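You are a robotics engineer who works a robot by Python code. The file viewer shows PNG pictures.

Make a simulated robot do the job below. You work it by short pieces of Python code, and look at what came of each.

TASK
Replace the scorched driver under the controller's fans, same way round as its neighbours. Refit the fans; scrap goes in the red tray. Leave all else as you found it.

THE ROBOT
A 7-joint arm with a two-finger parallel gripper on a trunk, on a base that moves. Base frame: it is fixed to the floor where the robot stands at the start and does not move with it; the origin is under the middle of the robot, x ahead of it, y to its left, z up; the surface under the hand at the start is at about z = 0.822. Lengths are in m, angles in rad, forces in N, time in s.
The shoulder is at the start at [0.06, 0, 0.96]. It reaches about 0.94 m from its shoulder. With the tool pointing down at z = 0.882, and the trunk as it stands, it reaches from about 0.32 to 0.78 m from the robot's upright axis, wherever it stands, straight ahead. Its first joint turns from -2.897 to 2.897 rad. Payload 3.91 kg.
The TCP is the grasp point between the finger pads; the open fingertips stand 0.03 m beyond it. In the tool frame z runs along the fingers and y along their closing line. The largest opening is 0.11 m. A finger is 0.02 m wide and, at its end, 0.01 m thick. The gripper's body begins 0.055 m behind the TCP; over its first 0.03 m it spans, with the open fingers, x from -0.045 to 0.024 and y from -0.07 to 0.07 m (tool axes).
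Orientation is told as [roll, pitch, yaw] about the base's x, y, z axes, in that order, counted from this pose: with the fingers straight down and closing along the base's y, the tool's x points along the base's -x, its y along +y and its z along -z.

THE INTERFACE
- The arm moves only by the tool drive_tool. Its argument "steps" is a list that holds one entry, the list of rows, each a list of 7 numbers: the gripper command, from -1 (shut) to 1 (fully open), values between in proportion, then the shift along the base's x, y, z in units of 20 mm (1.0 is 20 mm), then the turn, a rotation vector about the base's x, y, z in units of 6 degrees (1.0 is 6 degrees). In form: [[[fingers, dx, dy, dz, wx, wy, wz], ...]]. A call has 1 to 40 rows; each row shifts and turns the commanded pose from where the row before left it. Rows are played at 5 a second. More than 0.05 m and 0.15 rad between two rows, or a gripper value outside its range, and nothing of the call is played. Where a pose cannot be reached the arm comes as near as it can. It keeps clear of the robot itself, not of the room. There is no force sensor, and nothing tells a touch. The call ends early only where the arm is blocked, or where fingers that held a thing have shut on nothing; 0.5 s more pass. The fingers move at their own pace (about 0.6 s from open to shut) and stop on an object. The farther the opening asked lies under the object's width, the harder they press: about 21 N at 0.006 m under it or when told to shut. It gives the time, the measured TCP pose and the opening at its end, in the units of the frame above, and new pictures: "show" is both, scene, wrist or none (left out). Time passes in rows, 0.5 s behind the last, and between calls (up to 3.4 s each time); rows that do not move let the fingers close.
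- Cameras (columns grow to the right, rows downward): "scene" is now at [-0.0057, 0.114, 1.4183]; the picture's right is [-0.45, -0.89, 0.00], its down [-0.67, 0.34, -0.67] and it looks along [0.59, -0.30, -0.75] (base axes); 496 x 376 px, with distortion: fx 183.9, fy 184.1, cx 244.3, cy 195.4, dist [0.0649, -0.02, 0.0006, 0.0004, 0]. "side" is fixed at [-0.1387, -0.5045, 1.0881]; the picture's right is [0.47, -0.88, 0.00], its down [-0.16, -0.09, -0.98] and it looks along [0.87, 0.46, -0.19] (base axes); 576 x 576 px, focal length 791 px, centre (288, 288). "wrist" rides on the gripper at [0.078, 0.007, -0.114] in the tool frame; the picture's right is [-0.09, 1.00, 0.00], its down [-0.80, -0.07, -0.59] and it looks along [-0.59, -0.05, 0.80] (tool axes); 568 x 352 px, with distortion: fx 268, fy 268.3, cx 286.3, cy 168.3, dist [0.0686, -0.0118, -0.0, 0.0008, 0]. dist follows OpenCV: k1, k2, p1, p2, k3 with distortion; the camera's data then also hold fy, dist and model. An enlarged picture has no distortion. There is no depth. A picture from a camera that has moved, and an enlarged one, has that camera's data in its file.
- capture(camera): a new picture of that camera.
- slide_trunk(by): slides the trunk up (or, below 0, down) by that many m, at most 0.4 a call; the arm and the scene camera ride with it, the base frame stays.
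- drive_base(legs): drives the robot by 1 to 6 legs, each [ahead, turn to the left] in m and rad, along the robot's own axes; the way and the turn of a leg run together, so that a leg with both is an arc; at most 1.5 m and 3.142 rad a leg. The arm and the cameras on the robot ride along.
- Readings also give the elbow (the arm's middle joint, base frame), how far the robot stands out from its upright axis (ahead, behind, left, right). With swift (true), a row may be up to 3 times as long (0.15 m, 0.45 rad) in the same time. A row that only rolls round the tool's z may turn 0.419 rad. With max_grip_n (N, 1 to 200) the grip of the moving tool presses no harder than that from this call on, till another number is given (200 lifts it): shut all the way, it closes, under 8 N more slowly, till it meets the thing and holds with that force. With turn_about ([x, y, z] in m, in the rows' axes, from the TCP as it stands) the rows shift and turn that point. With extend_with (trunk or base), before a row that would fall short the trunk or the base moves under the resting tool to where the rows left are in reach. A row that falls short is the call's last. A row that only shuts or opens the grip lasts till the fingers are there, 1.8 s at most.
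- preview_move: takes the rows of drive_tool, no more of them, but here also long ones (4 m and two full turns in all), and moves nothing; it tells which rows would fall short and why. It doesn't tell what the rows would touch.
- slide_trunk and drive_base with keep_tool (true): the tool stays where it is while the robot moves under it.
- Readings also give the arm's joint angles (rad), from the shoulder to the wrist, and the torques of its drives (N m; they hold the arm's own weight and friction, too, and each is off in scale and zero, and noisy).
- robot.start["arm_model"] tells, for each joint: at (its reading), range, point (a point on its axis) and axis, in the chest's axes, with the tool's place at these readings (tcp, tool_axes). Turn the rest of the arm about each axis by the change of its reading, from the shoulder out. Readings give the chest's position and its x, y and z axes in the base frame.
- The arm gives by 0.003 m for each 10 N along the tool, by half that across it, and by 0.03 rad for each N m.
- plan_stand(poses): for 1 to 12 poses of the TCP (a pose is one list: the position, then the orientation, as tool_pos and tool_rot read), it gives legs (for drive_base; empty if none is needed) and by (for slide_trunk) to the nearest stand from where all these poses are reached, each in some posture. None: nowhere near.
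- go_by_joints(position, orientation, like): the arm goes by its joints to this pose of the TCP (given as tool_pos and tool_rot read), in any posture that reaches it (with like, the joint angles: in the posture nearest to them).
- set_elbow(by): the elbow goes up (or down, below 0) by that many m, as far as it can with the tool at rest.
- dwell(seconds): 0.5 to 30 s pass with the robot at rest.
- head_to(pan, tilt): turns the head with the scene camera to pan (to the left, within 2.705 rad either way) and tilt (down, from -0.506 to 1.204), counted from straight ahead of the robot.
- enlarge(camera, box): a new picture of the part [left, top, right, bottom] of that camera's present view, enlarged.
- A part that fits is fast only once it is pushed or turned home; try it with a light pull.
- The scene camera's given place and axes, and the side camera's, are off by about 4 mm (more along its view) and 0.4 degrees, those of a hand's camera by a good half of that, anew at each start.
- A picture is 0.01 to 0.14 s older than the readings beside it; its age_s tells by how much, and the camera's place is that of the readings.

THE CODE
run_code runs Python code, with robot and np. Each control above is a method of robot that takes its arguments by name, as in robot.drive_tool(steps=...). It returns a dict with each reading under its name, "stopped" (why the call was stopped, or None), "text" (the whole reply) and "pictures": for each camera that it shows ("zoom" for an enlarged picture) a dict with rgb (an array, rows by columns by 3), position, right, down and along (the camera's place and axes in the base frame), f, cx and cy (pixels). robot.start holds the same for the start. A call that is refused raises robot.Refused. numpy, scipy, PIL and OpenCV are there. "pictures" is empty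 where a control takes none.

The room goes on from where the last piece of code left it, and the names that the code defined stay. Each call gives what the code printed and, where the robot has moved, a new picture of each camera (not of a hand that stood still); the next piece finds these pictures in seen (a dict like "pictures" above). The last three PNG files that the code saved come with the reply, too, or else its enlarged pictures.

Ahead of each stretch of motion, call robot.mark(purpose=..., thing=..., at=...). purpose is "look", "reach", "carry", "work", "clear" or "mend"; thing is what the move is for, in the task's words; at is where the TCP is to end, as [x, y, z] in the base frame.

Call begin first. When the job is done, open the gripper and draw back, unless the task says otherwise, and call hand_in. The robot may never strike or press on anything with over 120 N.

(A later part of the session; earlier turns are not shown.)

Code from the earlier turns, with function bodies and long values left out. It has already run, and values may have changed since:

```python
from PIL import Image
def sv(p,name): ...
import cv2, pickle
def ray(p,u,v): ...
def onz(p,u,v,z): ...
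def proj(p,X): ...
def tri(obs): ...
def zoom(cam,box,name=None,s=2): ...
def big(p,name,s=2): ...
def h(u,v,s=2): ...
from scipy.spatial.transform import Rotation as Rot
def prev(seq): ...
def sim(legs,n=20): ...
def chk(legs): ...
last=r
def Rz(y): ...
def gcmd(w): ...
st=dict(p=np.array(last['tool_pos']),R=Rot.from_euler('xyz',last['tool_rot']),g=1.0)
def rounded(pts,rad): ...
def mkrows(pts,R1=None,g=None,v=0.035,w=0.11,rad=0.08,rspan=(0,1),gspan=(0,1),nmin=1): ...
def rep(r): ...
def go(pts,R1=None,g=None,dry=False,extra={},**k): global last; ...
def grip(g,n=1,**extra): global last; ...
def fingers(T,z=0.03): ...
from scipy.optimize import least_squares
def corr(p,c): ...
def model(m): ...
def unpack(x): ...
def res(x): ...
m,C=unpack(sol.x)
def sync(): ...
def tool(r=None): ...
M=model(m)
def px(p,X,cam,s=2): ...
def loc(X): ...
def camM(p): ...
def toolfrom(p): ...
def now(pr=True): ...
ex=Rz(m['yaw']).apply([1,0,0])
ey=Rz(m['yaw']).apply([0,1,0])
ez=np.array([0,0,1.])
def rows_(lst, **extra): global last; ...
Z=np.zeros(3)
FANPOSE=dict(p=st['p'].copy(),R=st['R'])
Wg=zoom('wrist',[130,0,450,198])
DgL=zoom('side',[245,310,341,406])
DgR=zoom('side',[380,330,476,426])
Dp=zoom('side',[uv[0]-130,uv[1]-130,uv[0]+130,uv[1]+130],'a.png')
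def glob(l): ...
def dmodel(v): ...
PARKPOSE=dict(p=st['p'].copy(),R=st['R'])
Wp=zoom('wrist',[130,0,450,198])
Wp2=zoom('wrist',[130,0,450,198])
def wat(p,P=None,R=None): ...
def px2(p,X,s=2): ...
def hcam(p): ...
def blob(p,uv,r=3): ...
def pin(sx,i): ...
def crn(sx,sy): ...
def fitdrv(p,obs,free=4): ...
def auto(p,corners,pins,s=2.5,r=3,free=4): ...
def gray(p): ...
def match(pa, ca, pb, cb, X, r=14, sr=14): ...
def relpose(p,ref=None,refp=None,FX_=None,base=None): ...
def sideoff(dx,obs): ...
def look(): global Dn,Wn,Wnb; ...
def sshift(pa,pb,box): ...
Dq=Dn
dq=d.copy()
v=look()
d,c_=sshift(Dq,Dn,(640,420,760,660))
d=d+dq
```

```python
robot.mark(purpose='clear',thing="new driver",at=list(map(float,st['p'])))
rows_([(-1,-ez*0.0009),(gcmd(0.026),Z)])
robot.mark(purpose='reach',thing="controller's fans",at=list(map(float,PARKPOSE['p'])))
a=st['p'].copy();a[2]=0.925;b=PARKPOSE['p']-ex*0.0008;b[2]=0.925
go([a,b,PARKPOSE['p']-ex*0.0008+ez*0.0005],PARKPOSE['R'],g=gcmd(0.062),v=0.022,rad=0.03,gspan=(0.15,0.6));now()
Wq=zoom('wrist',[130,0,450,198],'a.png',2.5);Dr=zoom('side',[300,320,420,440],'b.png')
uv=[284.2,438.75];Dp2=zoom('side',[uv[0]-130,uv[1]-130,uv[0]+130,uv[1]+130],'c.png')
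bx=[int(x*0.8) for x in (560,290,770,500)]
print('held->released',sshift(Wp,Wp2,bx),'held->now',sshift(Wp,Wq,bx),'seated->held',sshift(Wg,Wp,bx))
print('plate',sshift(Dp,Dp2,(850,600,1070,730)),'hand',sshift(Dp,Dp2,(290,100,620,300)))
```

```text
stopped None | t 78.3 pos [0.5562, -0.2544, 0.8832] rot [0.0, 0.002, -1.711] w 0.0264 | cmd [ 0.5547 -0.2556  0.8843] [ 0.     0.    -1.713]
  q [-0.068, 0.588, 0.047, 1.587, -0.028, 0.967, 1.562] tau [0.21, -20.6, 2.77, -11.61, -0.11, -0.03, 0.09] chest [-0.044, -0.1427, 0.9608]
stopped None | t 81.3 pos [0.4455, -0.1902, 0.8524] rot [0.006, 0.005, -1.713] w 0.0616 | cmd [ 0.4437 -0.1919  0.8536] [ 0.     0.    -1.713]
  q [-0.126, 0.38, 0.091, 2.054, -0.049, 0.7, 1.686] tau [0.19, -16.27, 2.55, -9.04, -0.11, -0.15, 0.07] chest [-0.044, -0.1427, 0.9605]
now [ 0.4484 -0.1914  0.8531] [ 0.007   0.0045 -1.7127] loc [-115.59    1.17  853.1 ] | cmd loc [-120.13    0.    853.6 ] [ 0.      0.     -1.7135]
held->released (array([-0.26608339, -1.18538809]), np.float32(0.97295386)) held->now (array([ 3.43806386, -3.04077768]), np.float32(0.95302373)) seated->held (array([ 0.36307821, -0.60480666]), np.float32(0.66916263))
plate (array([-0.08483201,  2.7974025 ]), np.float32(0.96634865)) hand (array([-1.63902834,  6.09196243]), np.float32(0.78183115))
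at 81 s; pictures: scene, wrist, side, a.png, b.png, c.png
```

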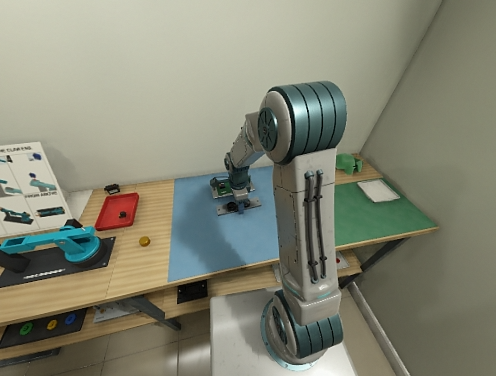

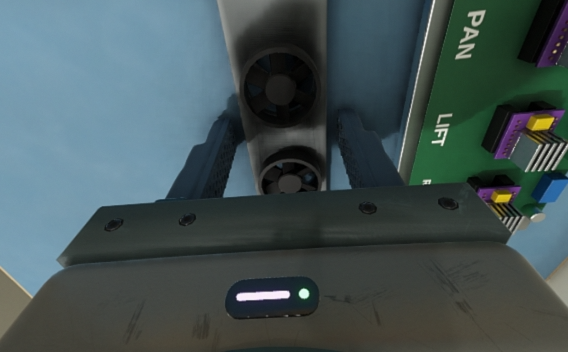

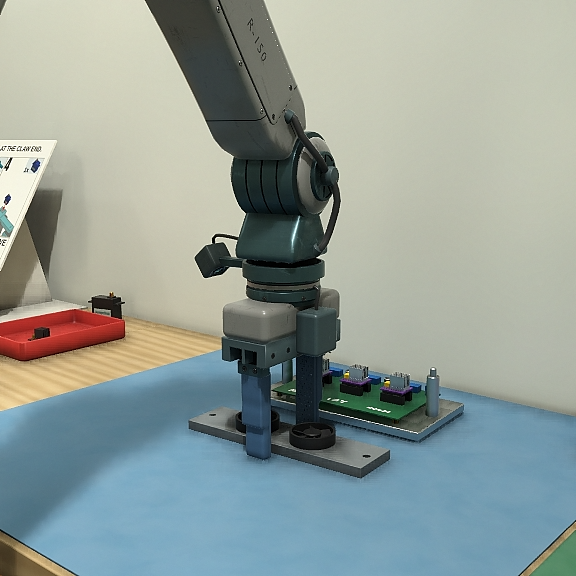

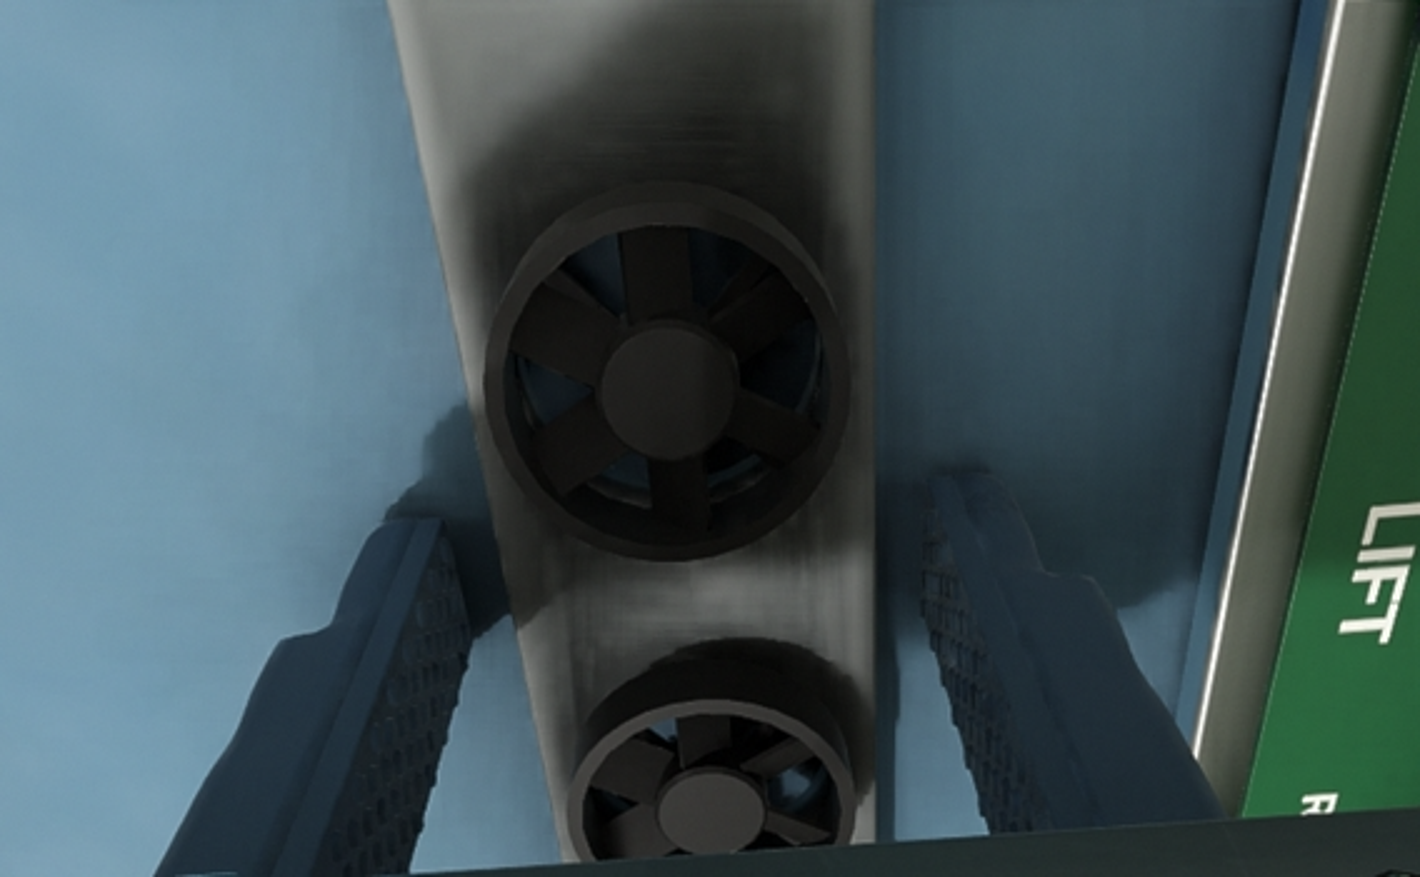

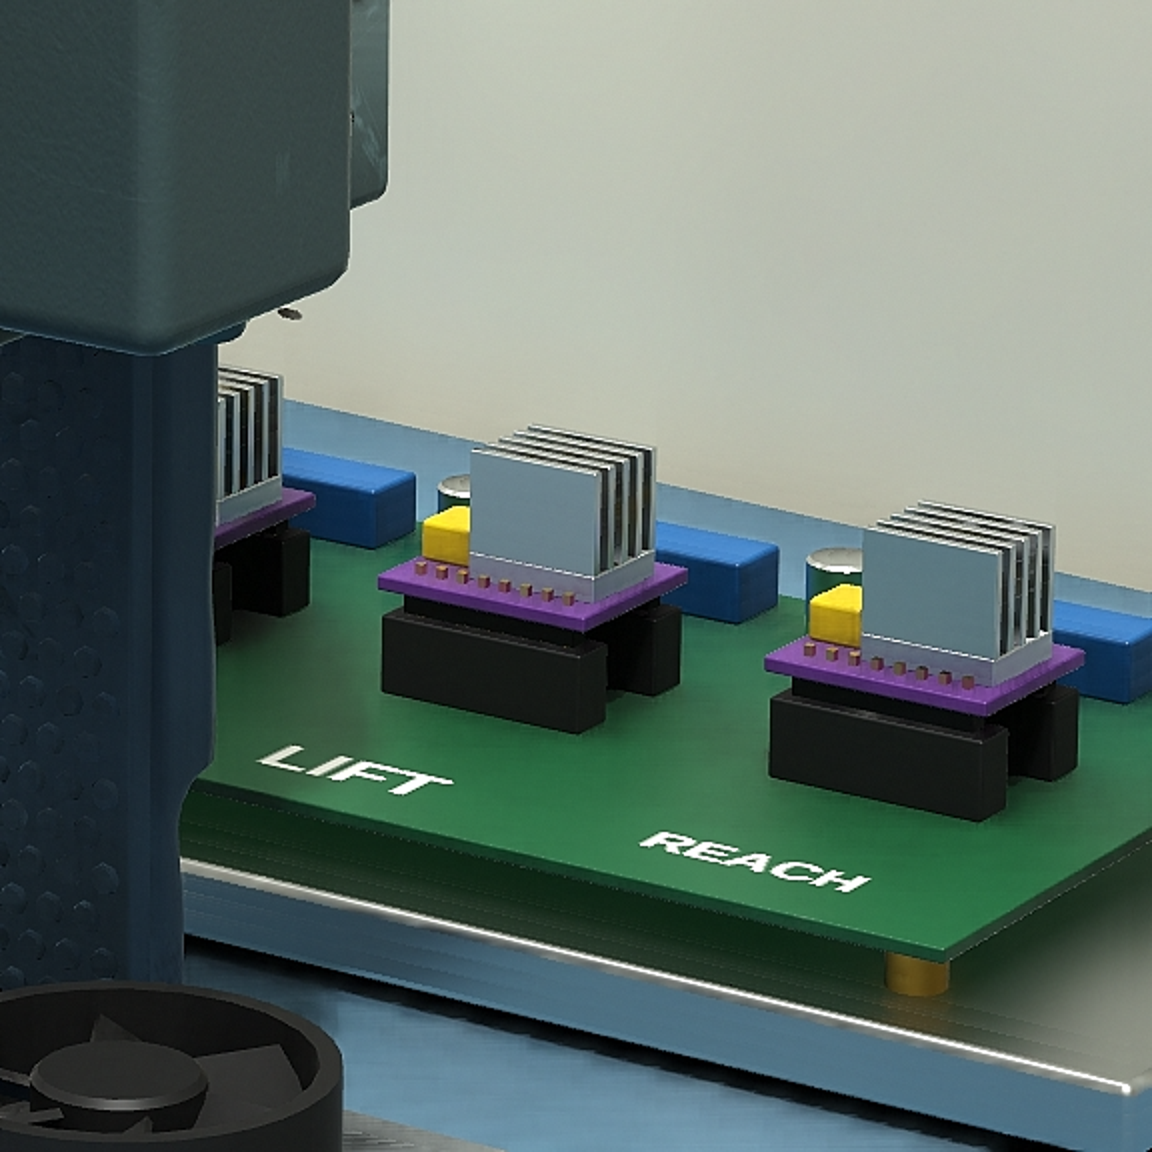

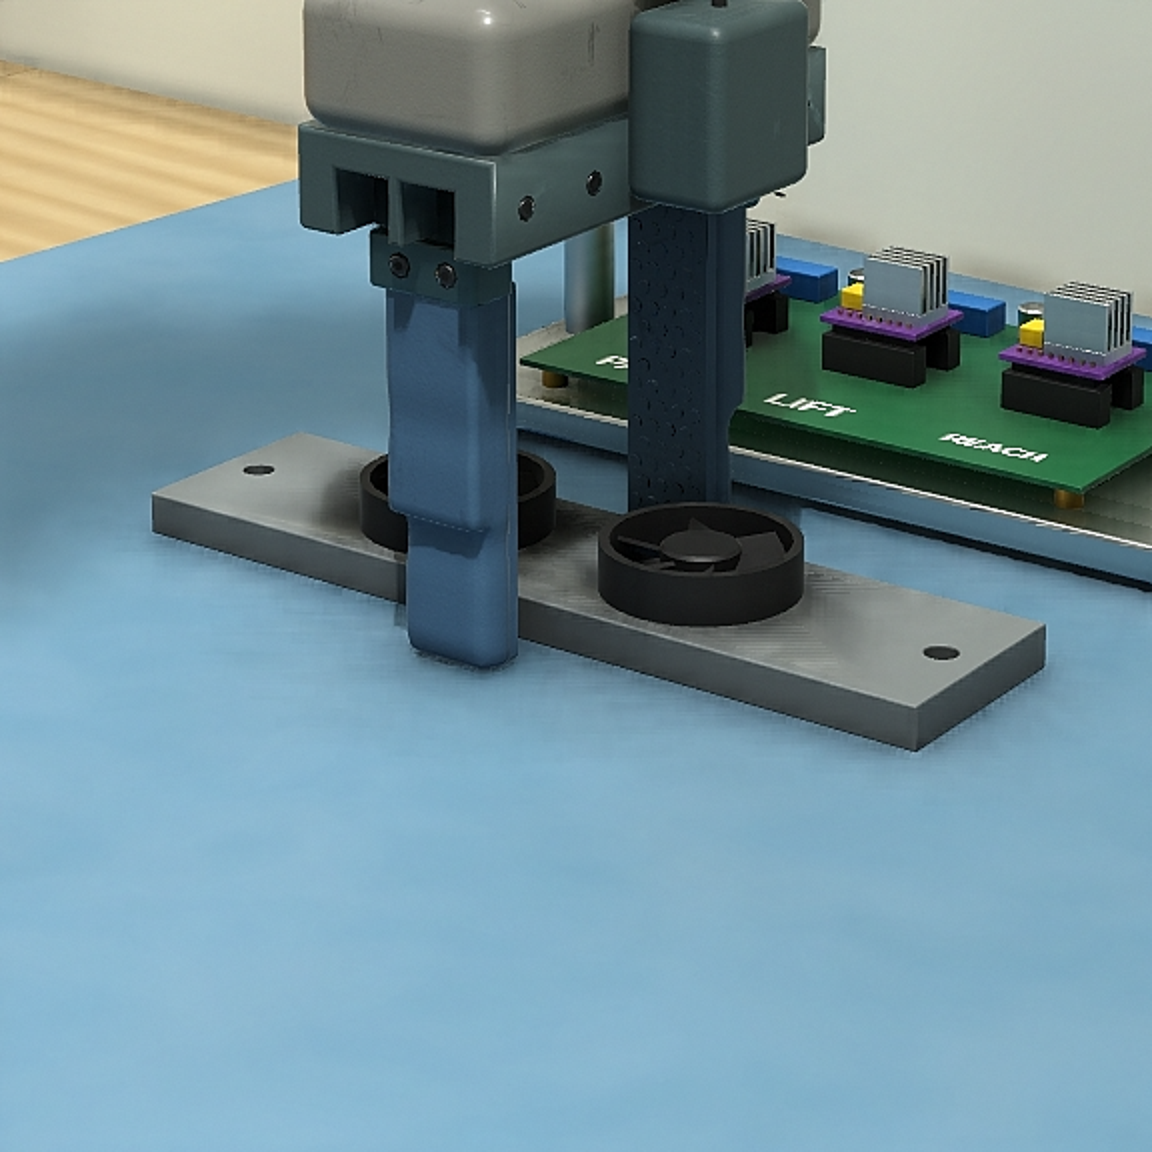

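```python
rows_([(gcmd(0.055),ez*0.0008+ex*0.0005),(-1,Z)])
assert 0.044<last['grip_width']<0.05
robot.mark(purpose='carry',thing="controller's fans",at=list(map(float,FANPOSE['p'])))
FT=FANPOSE['p']-ex*0.0012
a=st['p'].copy();a[2]=0.93;b=FT.copy();b[2]=0.93
rows,p1,R1,g=mkrows([a,b,FT+ez*0.016],v=0.02,rad=0.035)
rows_([(-1,np.array(r[1:4])*0.02) for r in rows]+[(-1,-ez*0.0025),(-1,-ez*0.0015)]);now()
def look2():
    global Wf,Df,DfL,DfR
    Wf=zoom('wrist',[130,0,450,198],'a.png',2.5);Df=zoom('side',[245,270,470,495],'b.png')
    DfL=zoom('side',[245,310,341,406]);DfR=zoom('side',[380,330,476,426])
    Image.fromarray(np.vstack([np.hstack([DgL['rgb'][:400],DgR['rgb'][:400]]),np.hstack([DfL['rgb'][:400],DfR['rgb'][:400]])]).astype(np.uint8)).save('c.png')
look2()
```

```text
stopped None | t 82.6 pos [0.446, -0.1893, 0.854] rot [0.006, 0.004, -1.712] w 0.0474 | cmd [ 0.4442 -0.192   0.8544] [ 0.     0.    -1.713]
  q [-0.126, 0.38, 0.091, 2.051, -0.047, 0.707, 1.686] tau [0.52, -15.35, 2.81, -9.36, -0.04, -0.14, -0.01] chest [-0.044, -0.1426, 0.9605]
stopped None | t 86.1 pos [0.565, -0.2071, 0.9121] rot [0.006, 0.004, -1.712] w 0.0474 | cmd [ 0.5621 -0.2089  0.9132] [ 0.     0.    -1.713]
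  q [-0.14, 0.553, 0.07, 1.555, -0.04, 1.028, 1.66] tau [0.33, -20.48, 2.74, -12.05, -0.12, 0.0, 0.06] chest [-0.044, -0.1426, 0.9605]
now [ 0.5664 -0.2068  0.9139] [ 0.0083  0.0042 -1.7112] loc [  3.45   2.74 913.92] | cmd loc [ -0.53   0.   913.2 ] [ 0.      0.     -1.7135]
at 86 s; pictures: scene, wrist, side, a.png, b.png, c.png
```

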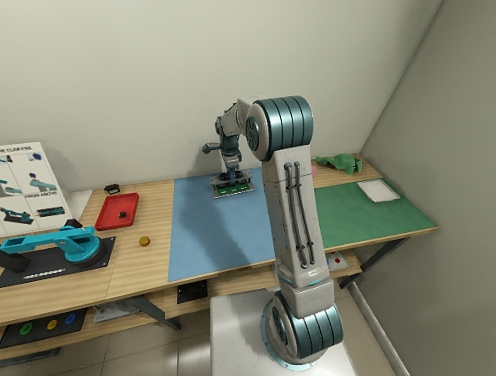

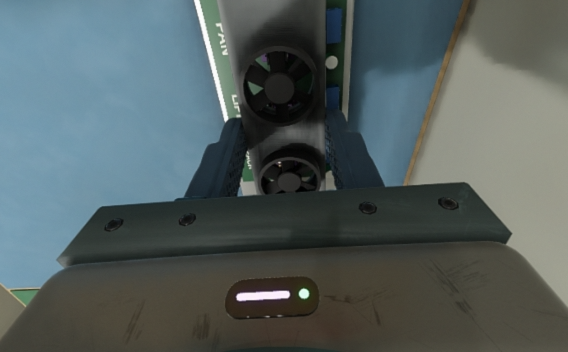

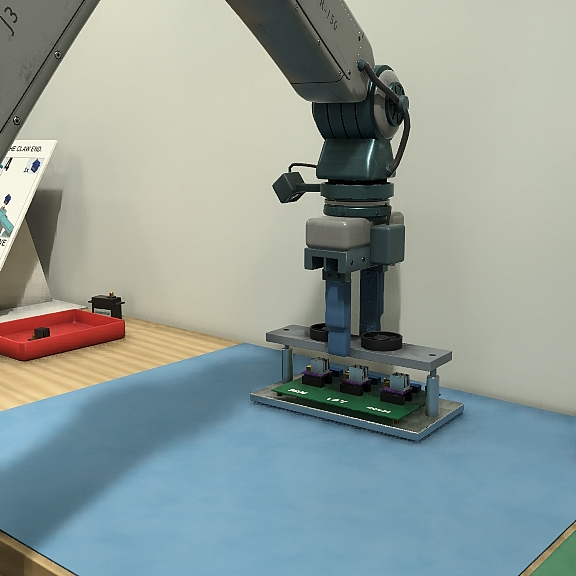

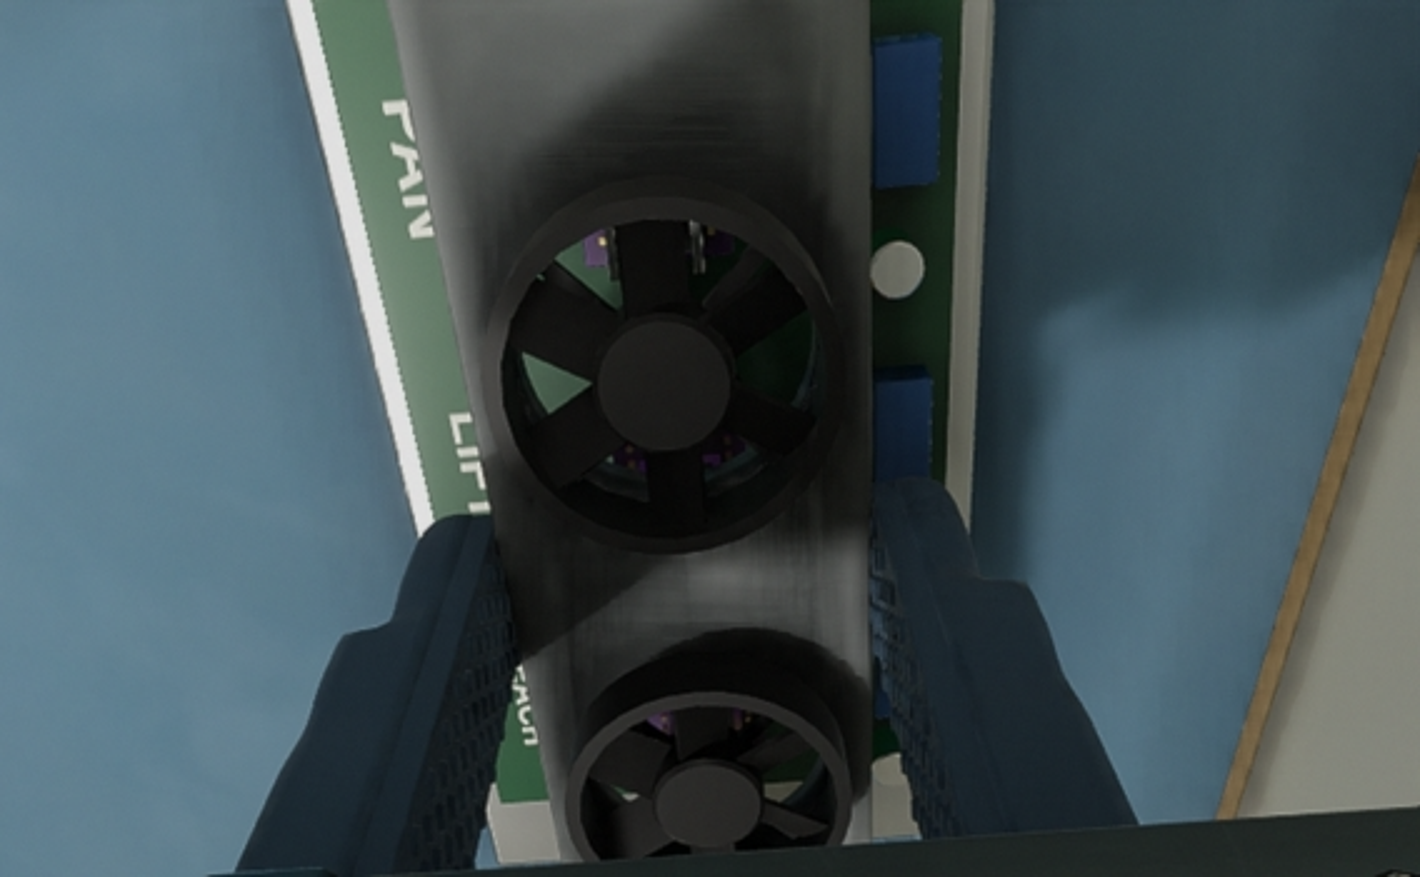

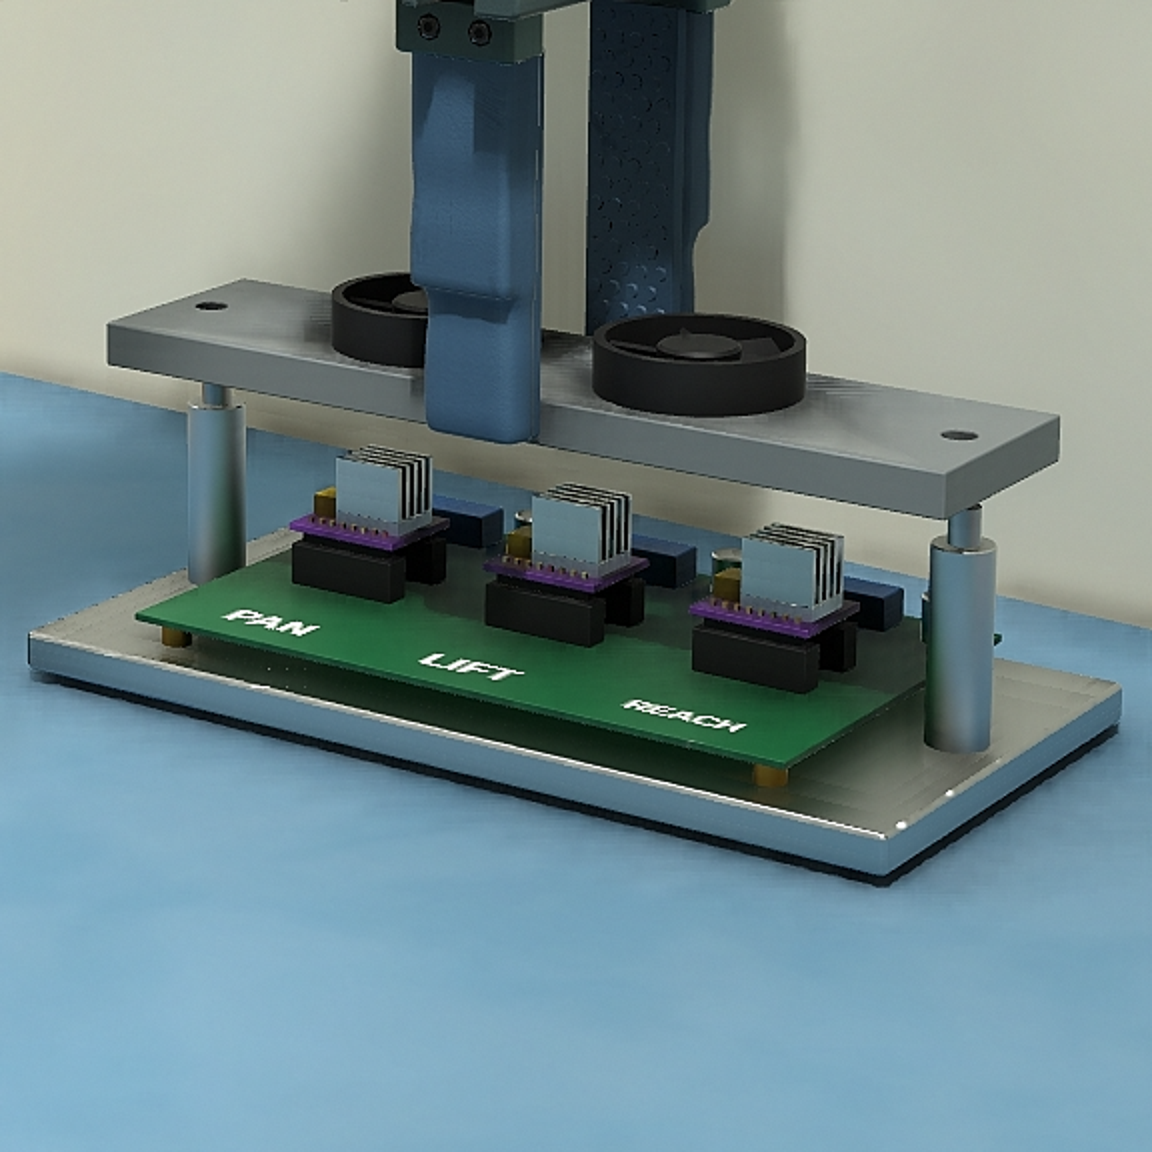

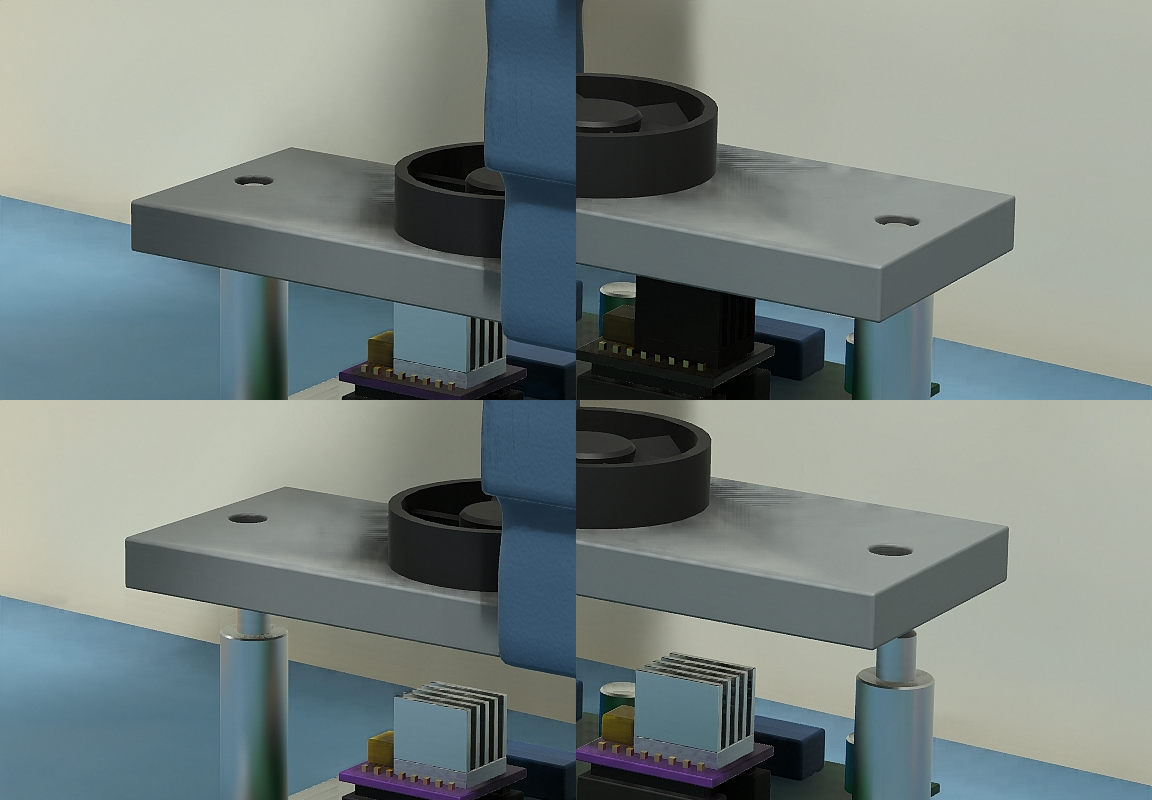

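```python
REFF=wat(Wg,FANPOSE['p'],FANPOSE['R'])
big(Wg,'a.png',2.5)
def edge(p,row,u0,hw=8):
    g=cv2.GaussianBlur(p['rgb'].astype(np.float32),(0,0),0.8)[row]
    d=np.linalg.norm(g[2:]-g[:-2],axis=1);u0=int(round(u0));i=u0-hw+int(d[u0-hw-1:u0+hw].argmax())-1
    return i+1+0.5*(d[i-1]-d[i+1])/(d[i-1]-2*d[i]+d[i+1])
Wc=wat(Wf)
def lines(p,c,zp):
    out={}
    for n,x,z,rows in [('plateF',-23.5,zp,[3,20,40]),('plateB',23.5,zp,[3,30,60,170]),('pcbF',-43.3,838.9,[3,40,100,160,200]),('pcbB',43.3,838.9,[3,90,130,170])]:
        L=[]
        for row in rows:
            A,B_=proj(c,[glob([x,60,z]),glob([x,-40,z])]);u=A[0]+(B_[0]-A[0])*(row-A[1])/(B_[1]-A[1])
            L.append(loc(onz(c,edge(p,row,u,5),row,z/1000))[:2])
        print(n,np.array(L).round(2).tolist())
lines(Wg,REFF,879.3);print();lines(Wf,Wc,879.3+10.5)
print(sshift(DgL,DfL,(440,330,580,390)),sshift(DgR,DfR,(570,410,710,470)))
```

```text
plateF [[-22.93, 67.3], [-22.96, 63.69], [-23.14, 59.29]]
plateB [[23.85, 63.26], [23.92, 57.46], [23.94, 50.61], [24.17, 21.01]]
pcbF [[-43.18, 65.34], [-43.1, 54.94], [-43.06, 36.16], [-42.84, 14.53], [-42.85, -1.78]]
pcbB [[43.44, 57.85], [43.58, 31.99], [43.69, 18.26], [43.83, 3.12]]

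plateF [[-23.97, 67.15], [-23.9, 63.49], [-24.06, 59.04]]
plateB [[22.87, 63.1], [23.01, 57.23], [22.97, 50.31], [23.12, 20.4]]
pcbF [[-44.17, 64.22], [-44.33, 53.13], [-45.41, 33.18], [-45.42, 10.11], [-45.5, -7.3]]
pcbB [[44.25, 56.58], [41.15, 29.24], [41.2, 14.58], [41.2, -1.56]]
(array([ -14.55448604, -122.53341693]), np.float32(0.8437774)) (array([ -14.43922833, -140.22251184]), np.float32(0.821533))
at 86 s; pictures: a.png
```

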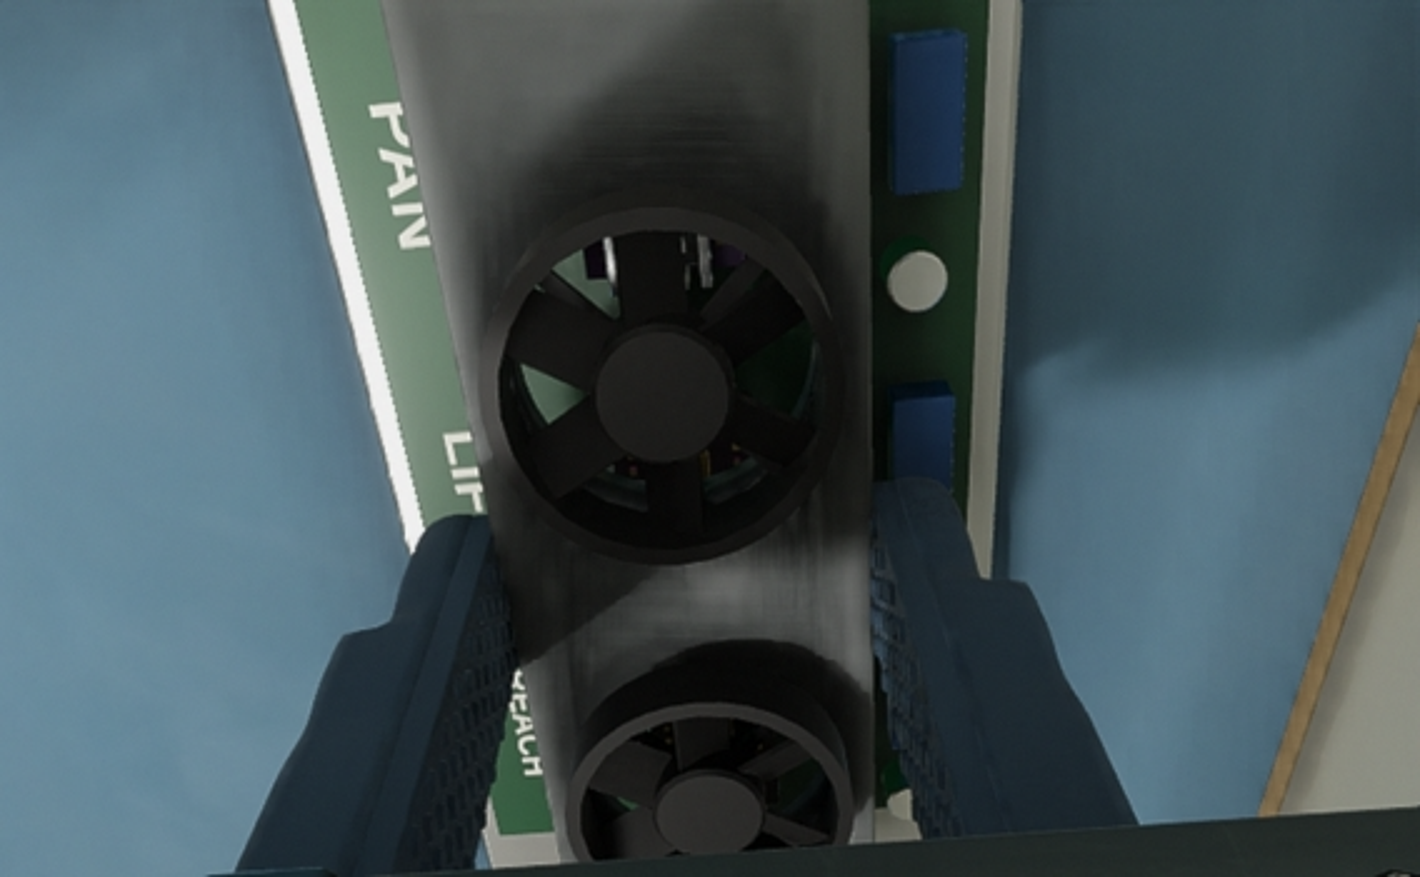

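```python
def fitfan():
    gl=lambda v:Rz(m['yaw']).apply(v)
    def cam(v): return wat(Wf,FANPOSE['p']+gl(v[:3])/1000,Rot.from_rotvec(gl(v[3:6])/1000)*FANPOSE['R'])
    c0=glob([0,0,879.3])
    def mv(w,X): return Rot.from_rotvec(gl(w[3:6])/1000).apply(X-c0)+c0+gl(w[:3])/1000
    board=[((378,112),.8389),((390,180),.8389),((402,232),.8389),((925,280),.849),((958,40),.846),((955,188),.846),((945,390),.846),((450,450),.8389),((503,828),.8389),((520,765),.8389)]
    BX=[onz(REFF,*h(*uv,2.5),z) for uv,z in board]
    PX=[onz(REFF,*h(*uv,2.5),z) for uv,z in [((662,396),.8884),((709,812),.8884)]]
    v=np.r_[Rz(m['yaw']).inv().apply(st['p']-FANPOSE['p'])*1000+[1.5,0,0],0,0,0];w=v.copy();w[2]-=1.3
    DL=corr(DgL,C['side']);DR=corr(DgR,C['side'])
    sL=sshift(DgL,DfL,(440,330,580,390))[0]/2;sR=sshift(DgR,DfR,(570,410,710,470))[0]/2
    so=[(DL,M['hL'],proj(DL,M['hL'])[0]+sL),(DR,M['hR'],proj(DR,M['hR'])[0]+sR)]
    def refline(x,z,rows):
        Q=[]
        for row in rows:
            A,B_=proj(REFF,[glob([x,60,z]),glob([x,-40,z])]);u=A[0]+(B_[0]-A[0])*(row-A[1])/(B_[1]-A[1]);Q.append(loc(onz(REFF,edge(Wg,row,u,5),row,z/1000)))
        Q=np.array(Q);k=np.polyfit(Q[:,1],Q[:,0],1);return [glob([np.polyval(k,y),y,z]) for y in (60,0)],rows
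    BL=[refline(-43.3,838.9,[3,40,100,160,200]),refline(43.3,838.9,[3,90,130,170])];PL=[refline(-23.3,879.3,[3,12,20,30]),refline(23.7,879.3,[3,30,60,170])]
    def uat(c,L,row): A,B_=proj(c,L);return A[0]+(B_[0]-A[0])*(row-A[1])/(B_[1]-A[1])
    for it in range(3):
        bo=[(X,*match(Wg,REFF,Wf,cam(v),X,r=6,sr=9)) for X in BX];bo=[o for o in bo if o[2]>0.8]
        po=[]
        for X in PX:
            u=proj(REFF,X)[0];r=34 if u[1]<250 else 22;d,cc=sshift(Wg,Wf,2*np.r_[u-r,u[0]+r,min(u[1]+r,340)]);po.append((X,u+d/2))
        lo=[(L,row,edge(Wf,row,uat(cam(v),L,row),4)) for L,rows in BL for row in rows] if it else []
        lp=[(L,row,edge(Wf,row,uat(cam(v),[mv(w,X) for X in L],row),4)) for L,rows in PL for row in rows] if it else []
        def f(x):
            v,w=x[:6],x[6:];c=cam(v);r=[(proj(c,X)[0]-uv)/0.3 for X,uv,_ in bo]+[(proj(c,mv(w,X))[0]-uv)/0.3 for X,uv in po]+[(proj(D,mv(w,X))[0]-uv)/0.4 for D,X,uv in so]
            r.append(np.array([(uat(c,L,row)-u)/0.3 for L,row,u in lo]+[(uat(c,[mv(w,X) for X in L],row)-u)/0.3 for L,row,u in lp]));r+=[v[3:]/6,w[3:]/8,np.array([(w[4]-v[4])/2])]
            return np.concatenate(r)
        s=least_squares(f,np.r_[v,w],loss='soft_l1');v,w=s.x[:6],s.x[6:]
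    sd=np.sqrt(np.diag(np.linalg.inv(s.jac.T@s.jac)))
    print('n',len(bo),'hand',v.round(2),'\nplate mm,mrad',w.round(2),'sd',sd[6:].round(2),'med',np.median(np.abs(s.fun)).round(2));return w
w=fitfan()
```

```text
n 10 hand [ 0.96  1.55 11.89  0.49 -5.14  4.38] 
plate mm,mrad [ 1.16  2.22 10.48 -0.12 -4.61  2.05] sd [0.14 0.08 0.06 0.61 3.01 0.96] med 0.32
at 86 s; pictures: none, as the robot has not moved
```

```python
rows_([(-1,-ex*0.0006-ey*0.001-ez*0.0008),(-1,-ex*0.0005-ey*0.0007-ez*0.0007)]);now();look2();w=fitfan()
```

```text
stopped None | t 86.7 pos [0.5627, -0.2095, 0.9102] rot [0.005, 0.003, -1.71] w 0.0474 | cmd [ 0.5608 -0.2105  0.9117] [ 0.     0.    -1.713]
  q [-0.134, 0.553, 0.07, 1.559, -0.04, 1.023, 1.655] tau [0.48, -20.48, 2.7, -11.61, -0.11, -0.15, 0.04] chest [-0.0439, -0.1427, 0.9605]
now [ 0.5665 -0.2095  0.9124] [ 0.0079  0.0043 -1.7131] loc [  3.95   0.03 912.41] | cmd loc [ -1.63  -1.7  911.7 ] [ 0.      0.     -1.7135]
n 9 hand [ 0.77 -1.19 10.11  0.67 -1.48  4.07] 
plate mm,mrad [ 0.85 -0.38  8.99 -0.4  -0.92  0.64] sd [0.14 0.09 0.06 0.61 2.97 0.92] med 0.25
at 87 s; pictures: scene, wrist, side, a.png, b.png, c.png
```

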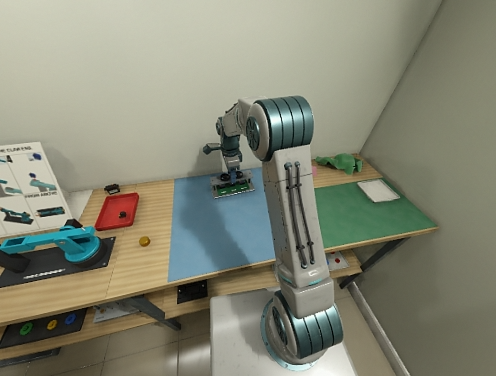

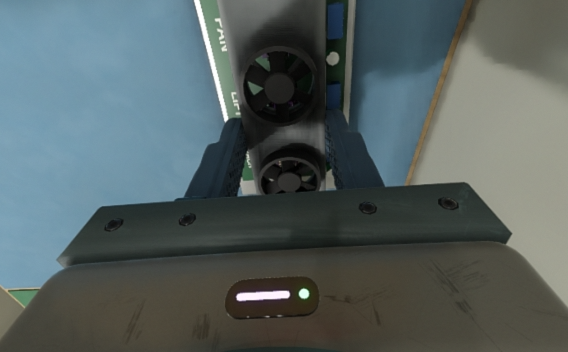

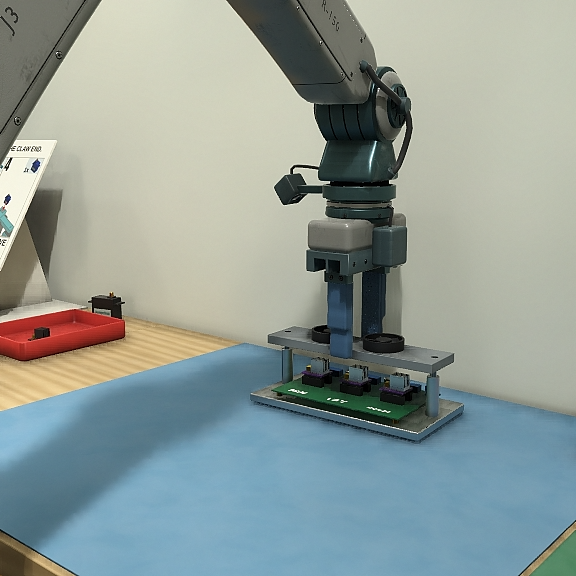

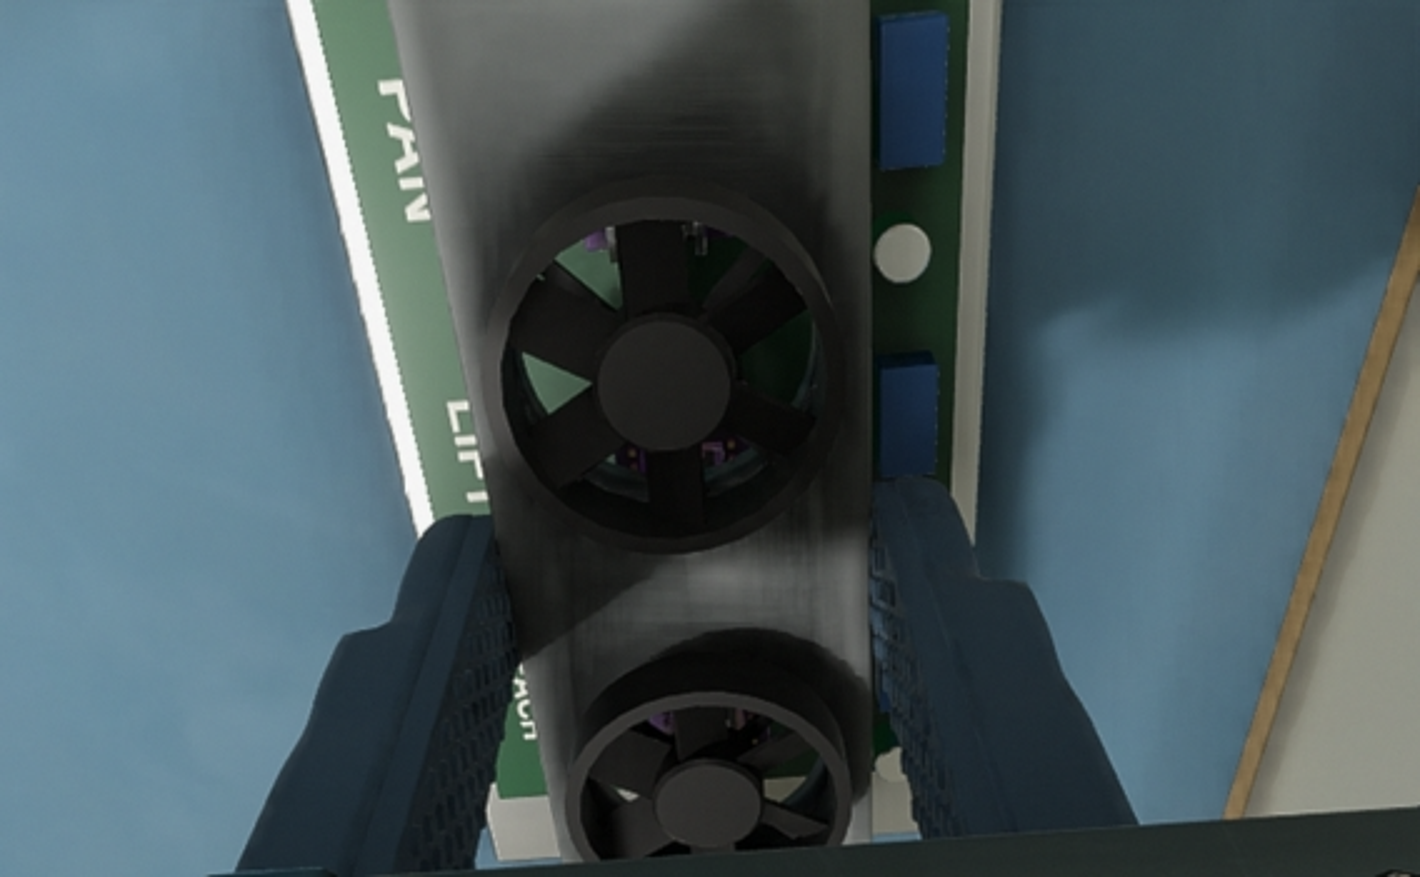

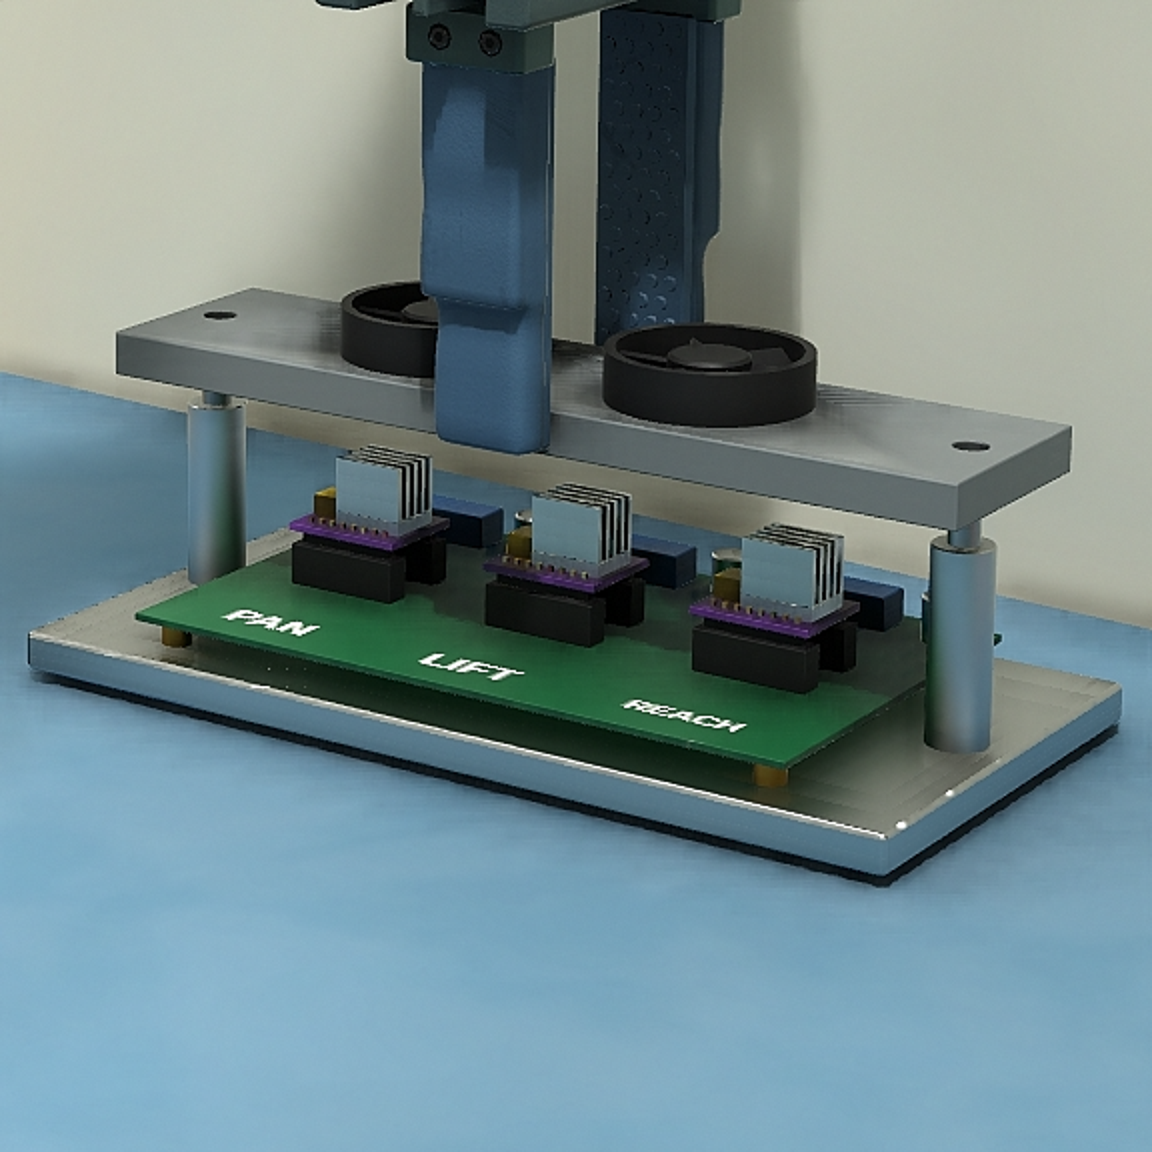

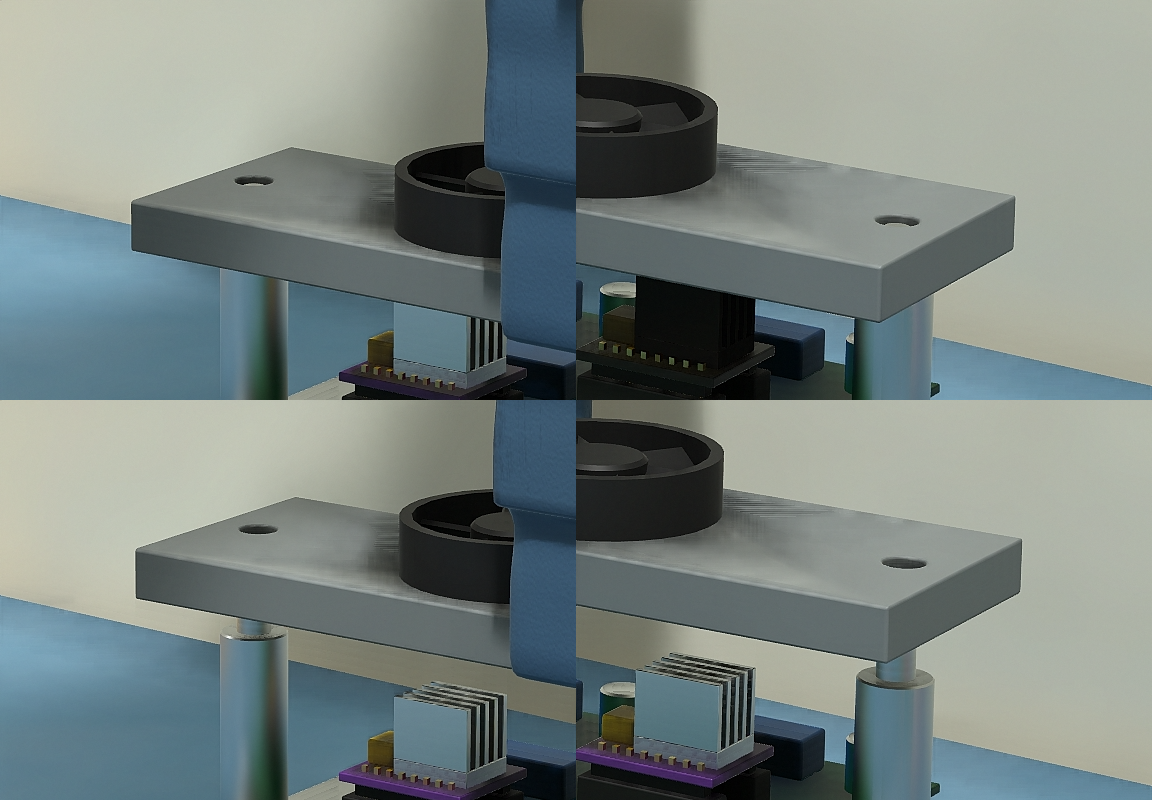

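```python
robot.mark(purpose='work',thing="controller's fans",at=list(map(float,st['p']-ez*0.009)))
rows_([(-1,-ex*0.0006-ez*0.0005),(-1,-ez*0.0015),(-1,-ez*0.0015),(-1,-ez*0.002)]);now();look2();w=fitfan()
```

```text
stopped None | t 87.9 pos [0.5624, -0.2086, 0.9065] rot [0.005, 0.003, -1.71] w 0.0474 | cmd [ 0.5602 -0.2104  0.9062] [ 0.     0.    -1.713]
  q [-0.136, 0.557, 0.068, 1.567, -0.04, 1.011, 1.655] tau [0.27, -20.53, 2.64, -11.36, -0.1, -0.1, 0.08] chest [-0.0438, -0.1427, 0.9604]
now [ 0.5649 -0.2107  0.9075] [ 0.0071  0.0037 -1.7122] loc [  2.5   -1.35 907.46] | cmd loc [ -2.23  -1.7  906.2 ] [ 0.      0.     -1.7135]
n 10 hand [-0.06 -0.85  5.41  1.25 -2.8   3.71] 
plate mm,mrad [ 0.05 -0.21  3.96  0.16 -2.07  1.02] sd [0.12 0.07 0.06 0.64 2.92 0.91] med 0.31
at 88 s; pictures: scene, wrist, side, a.png, b.png, c.png
```

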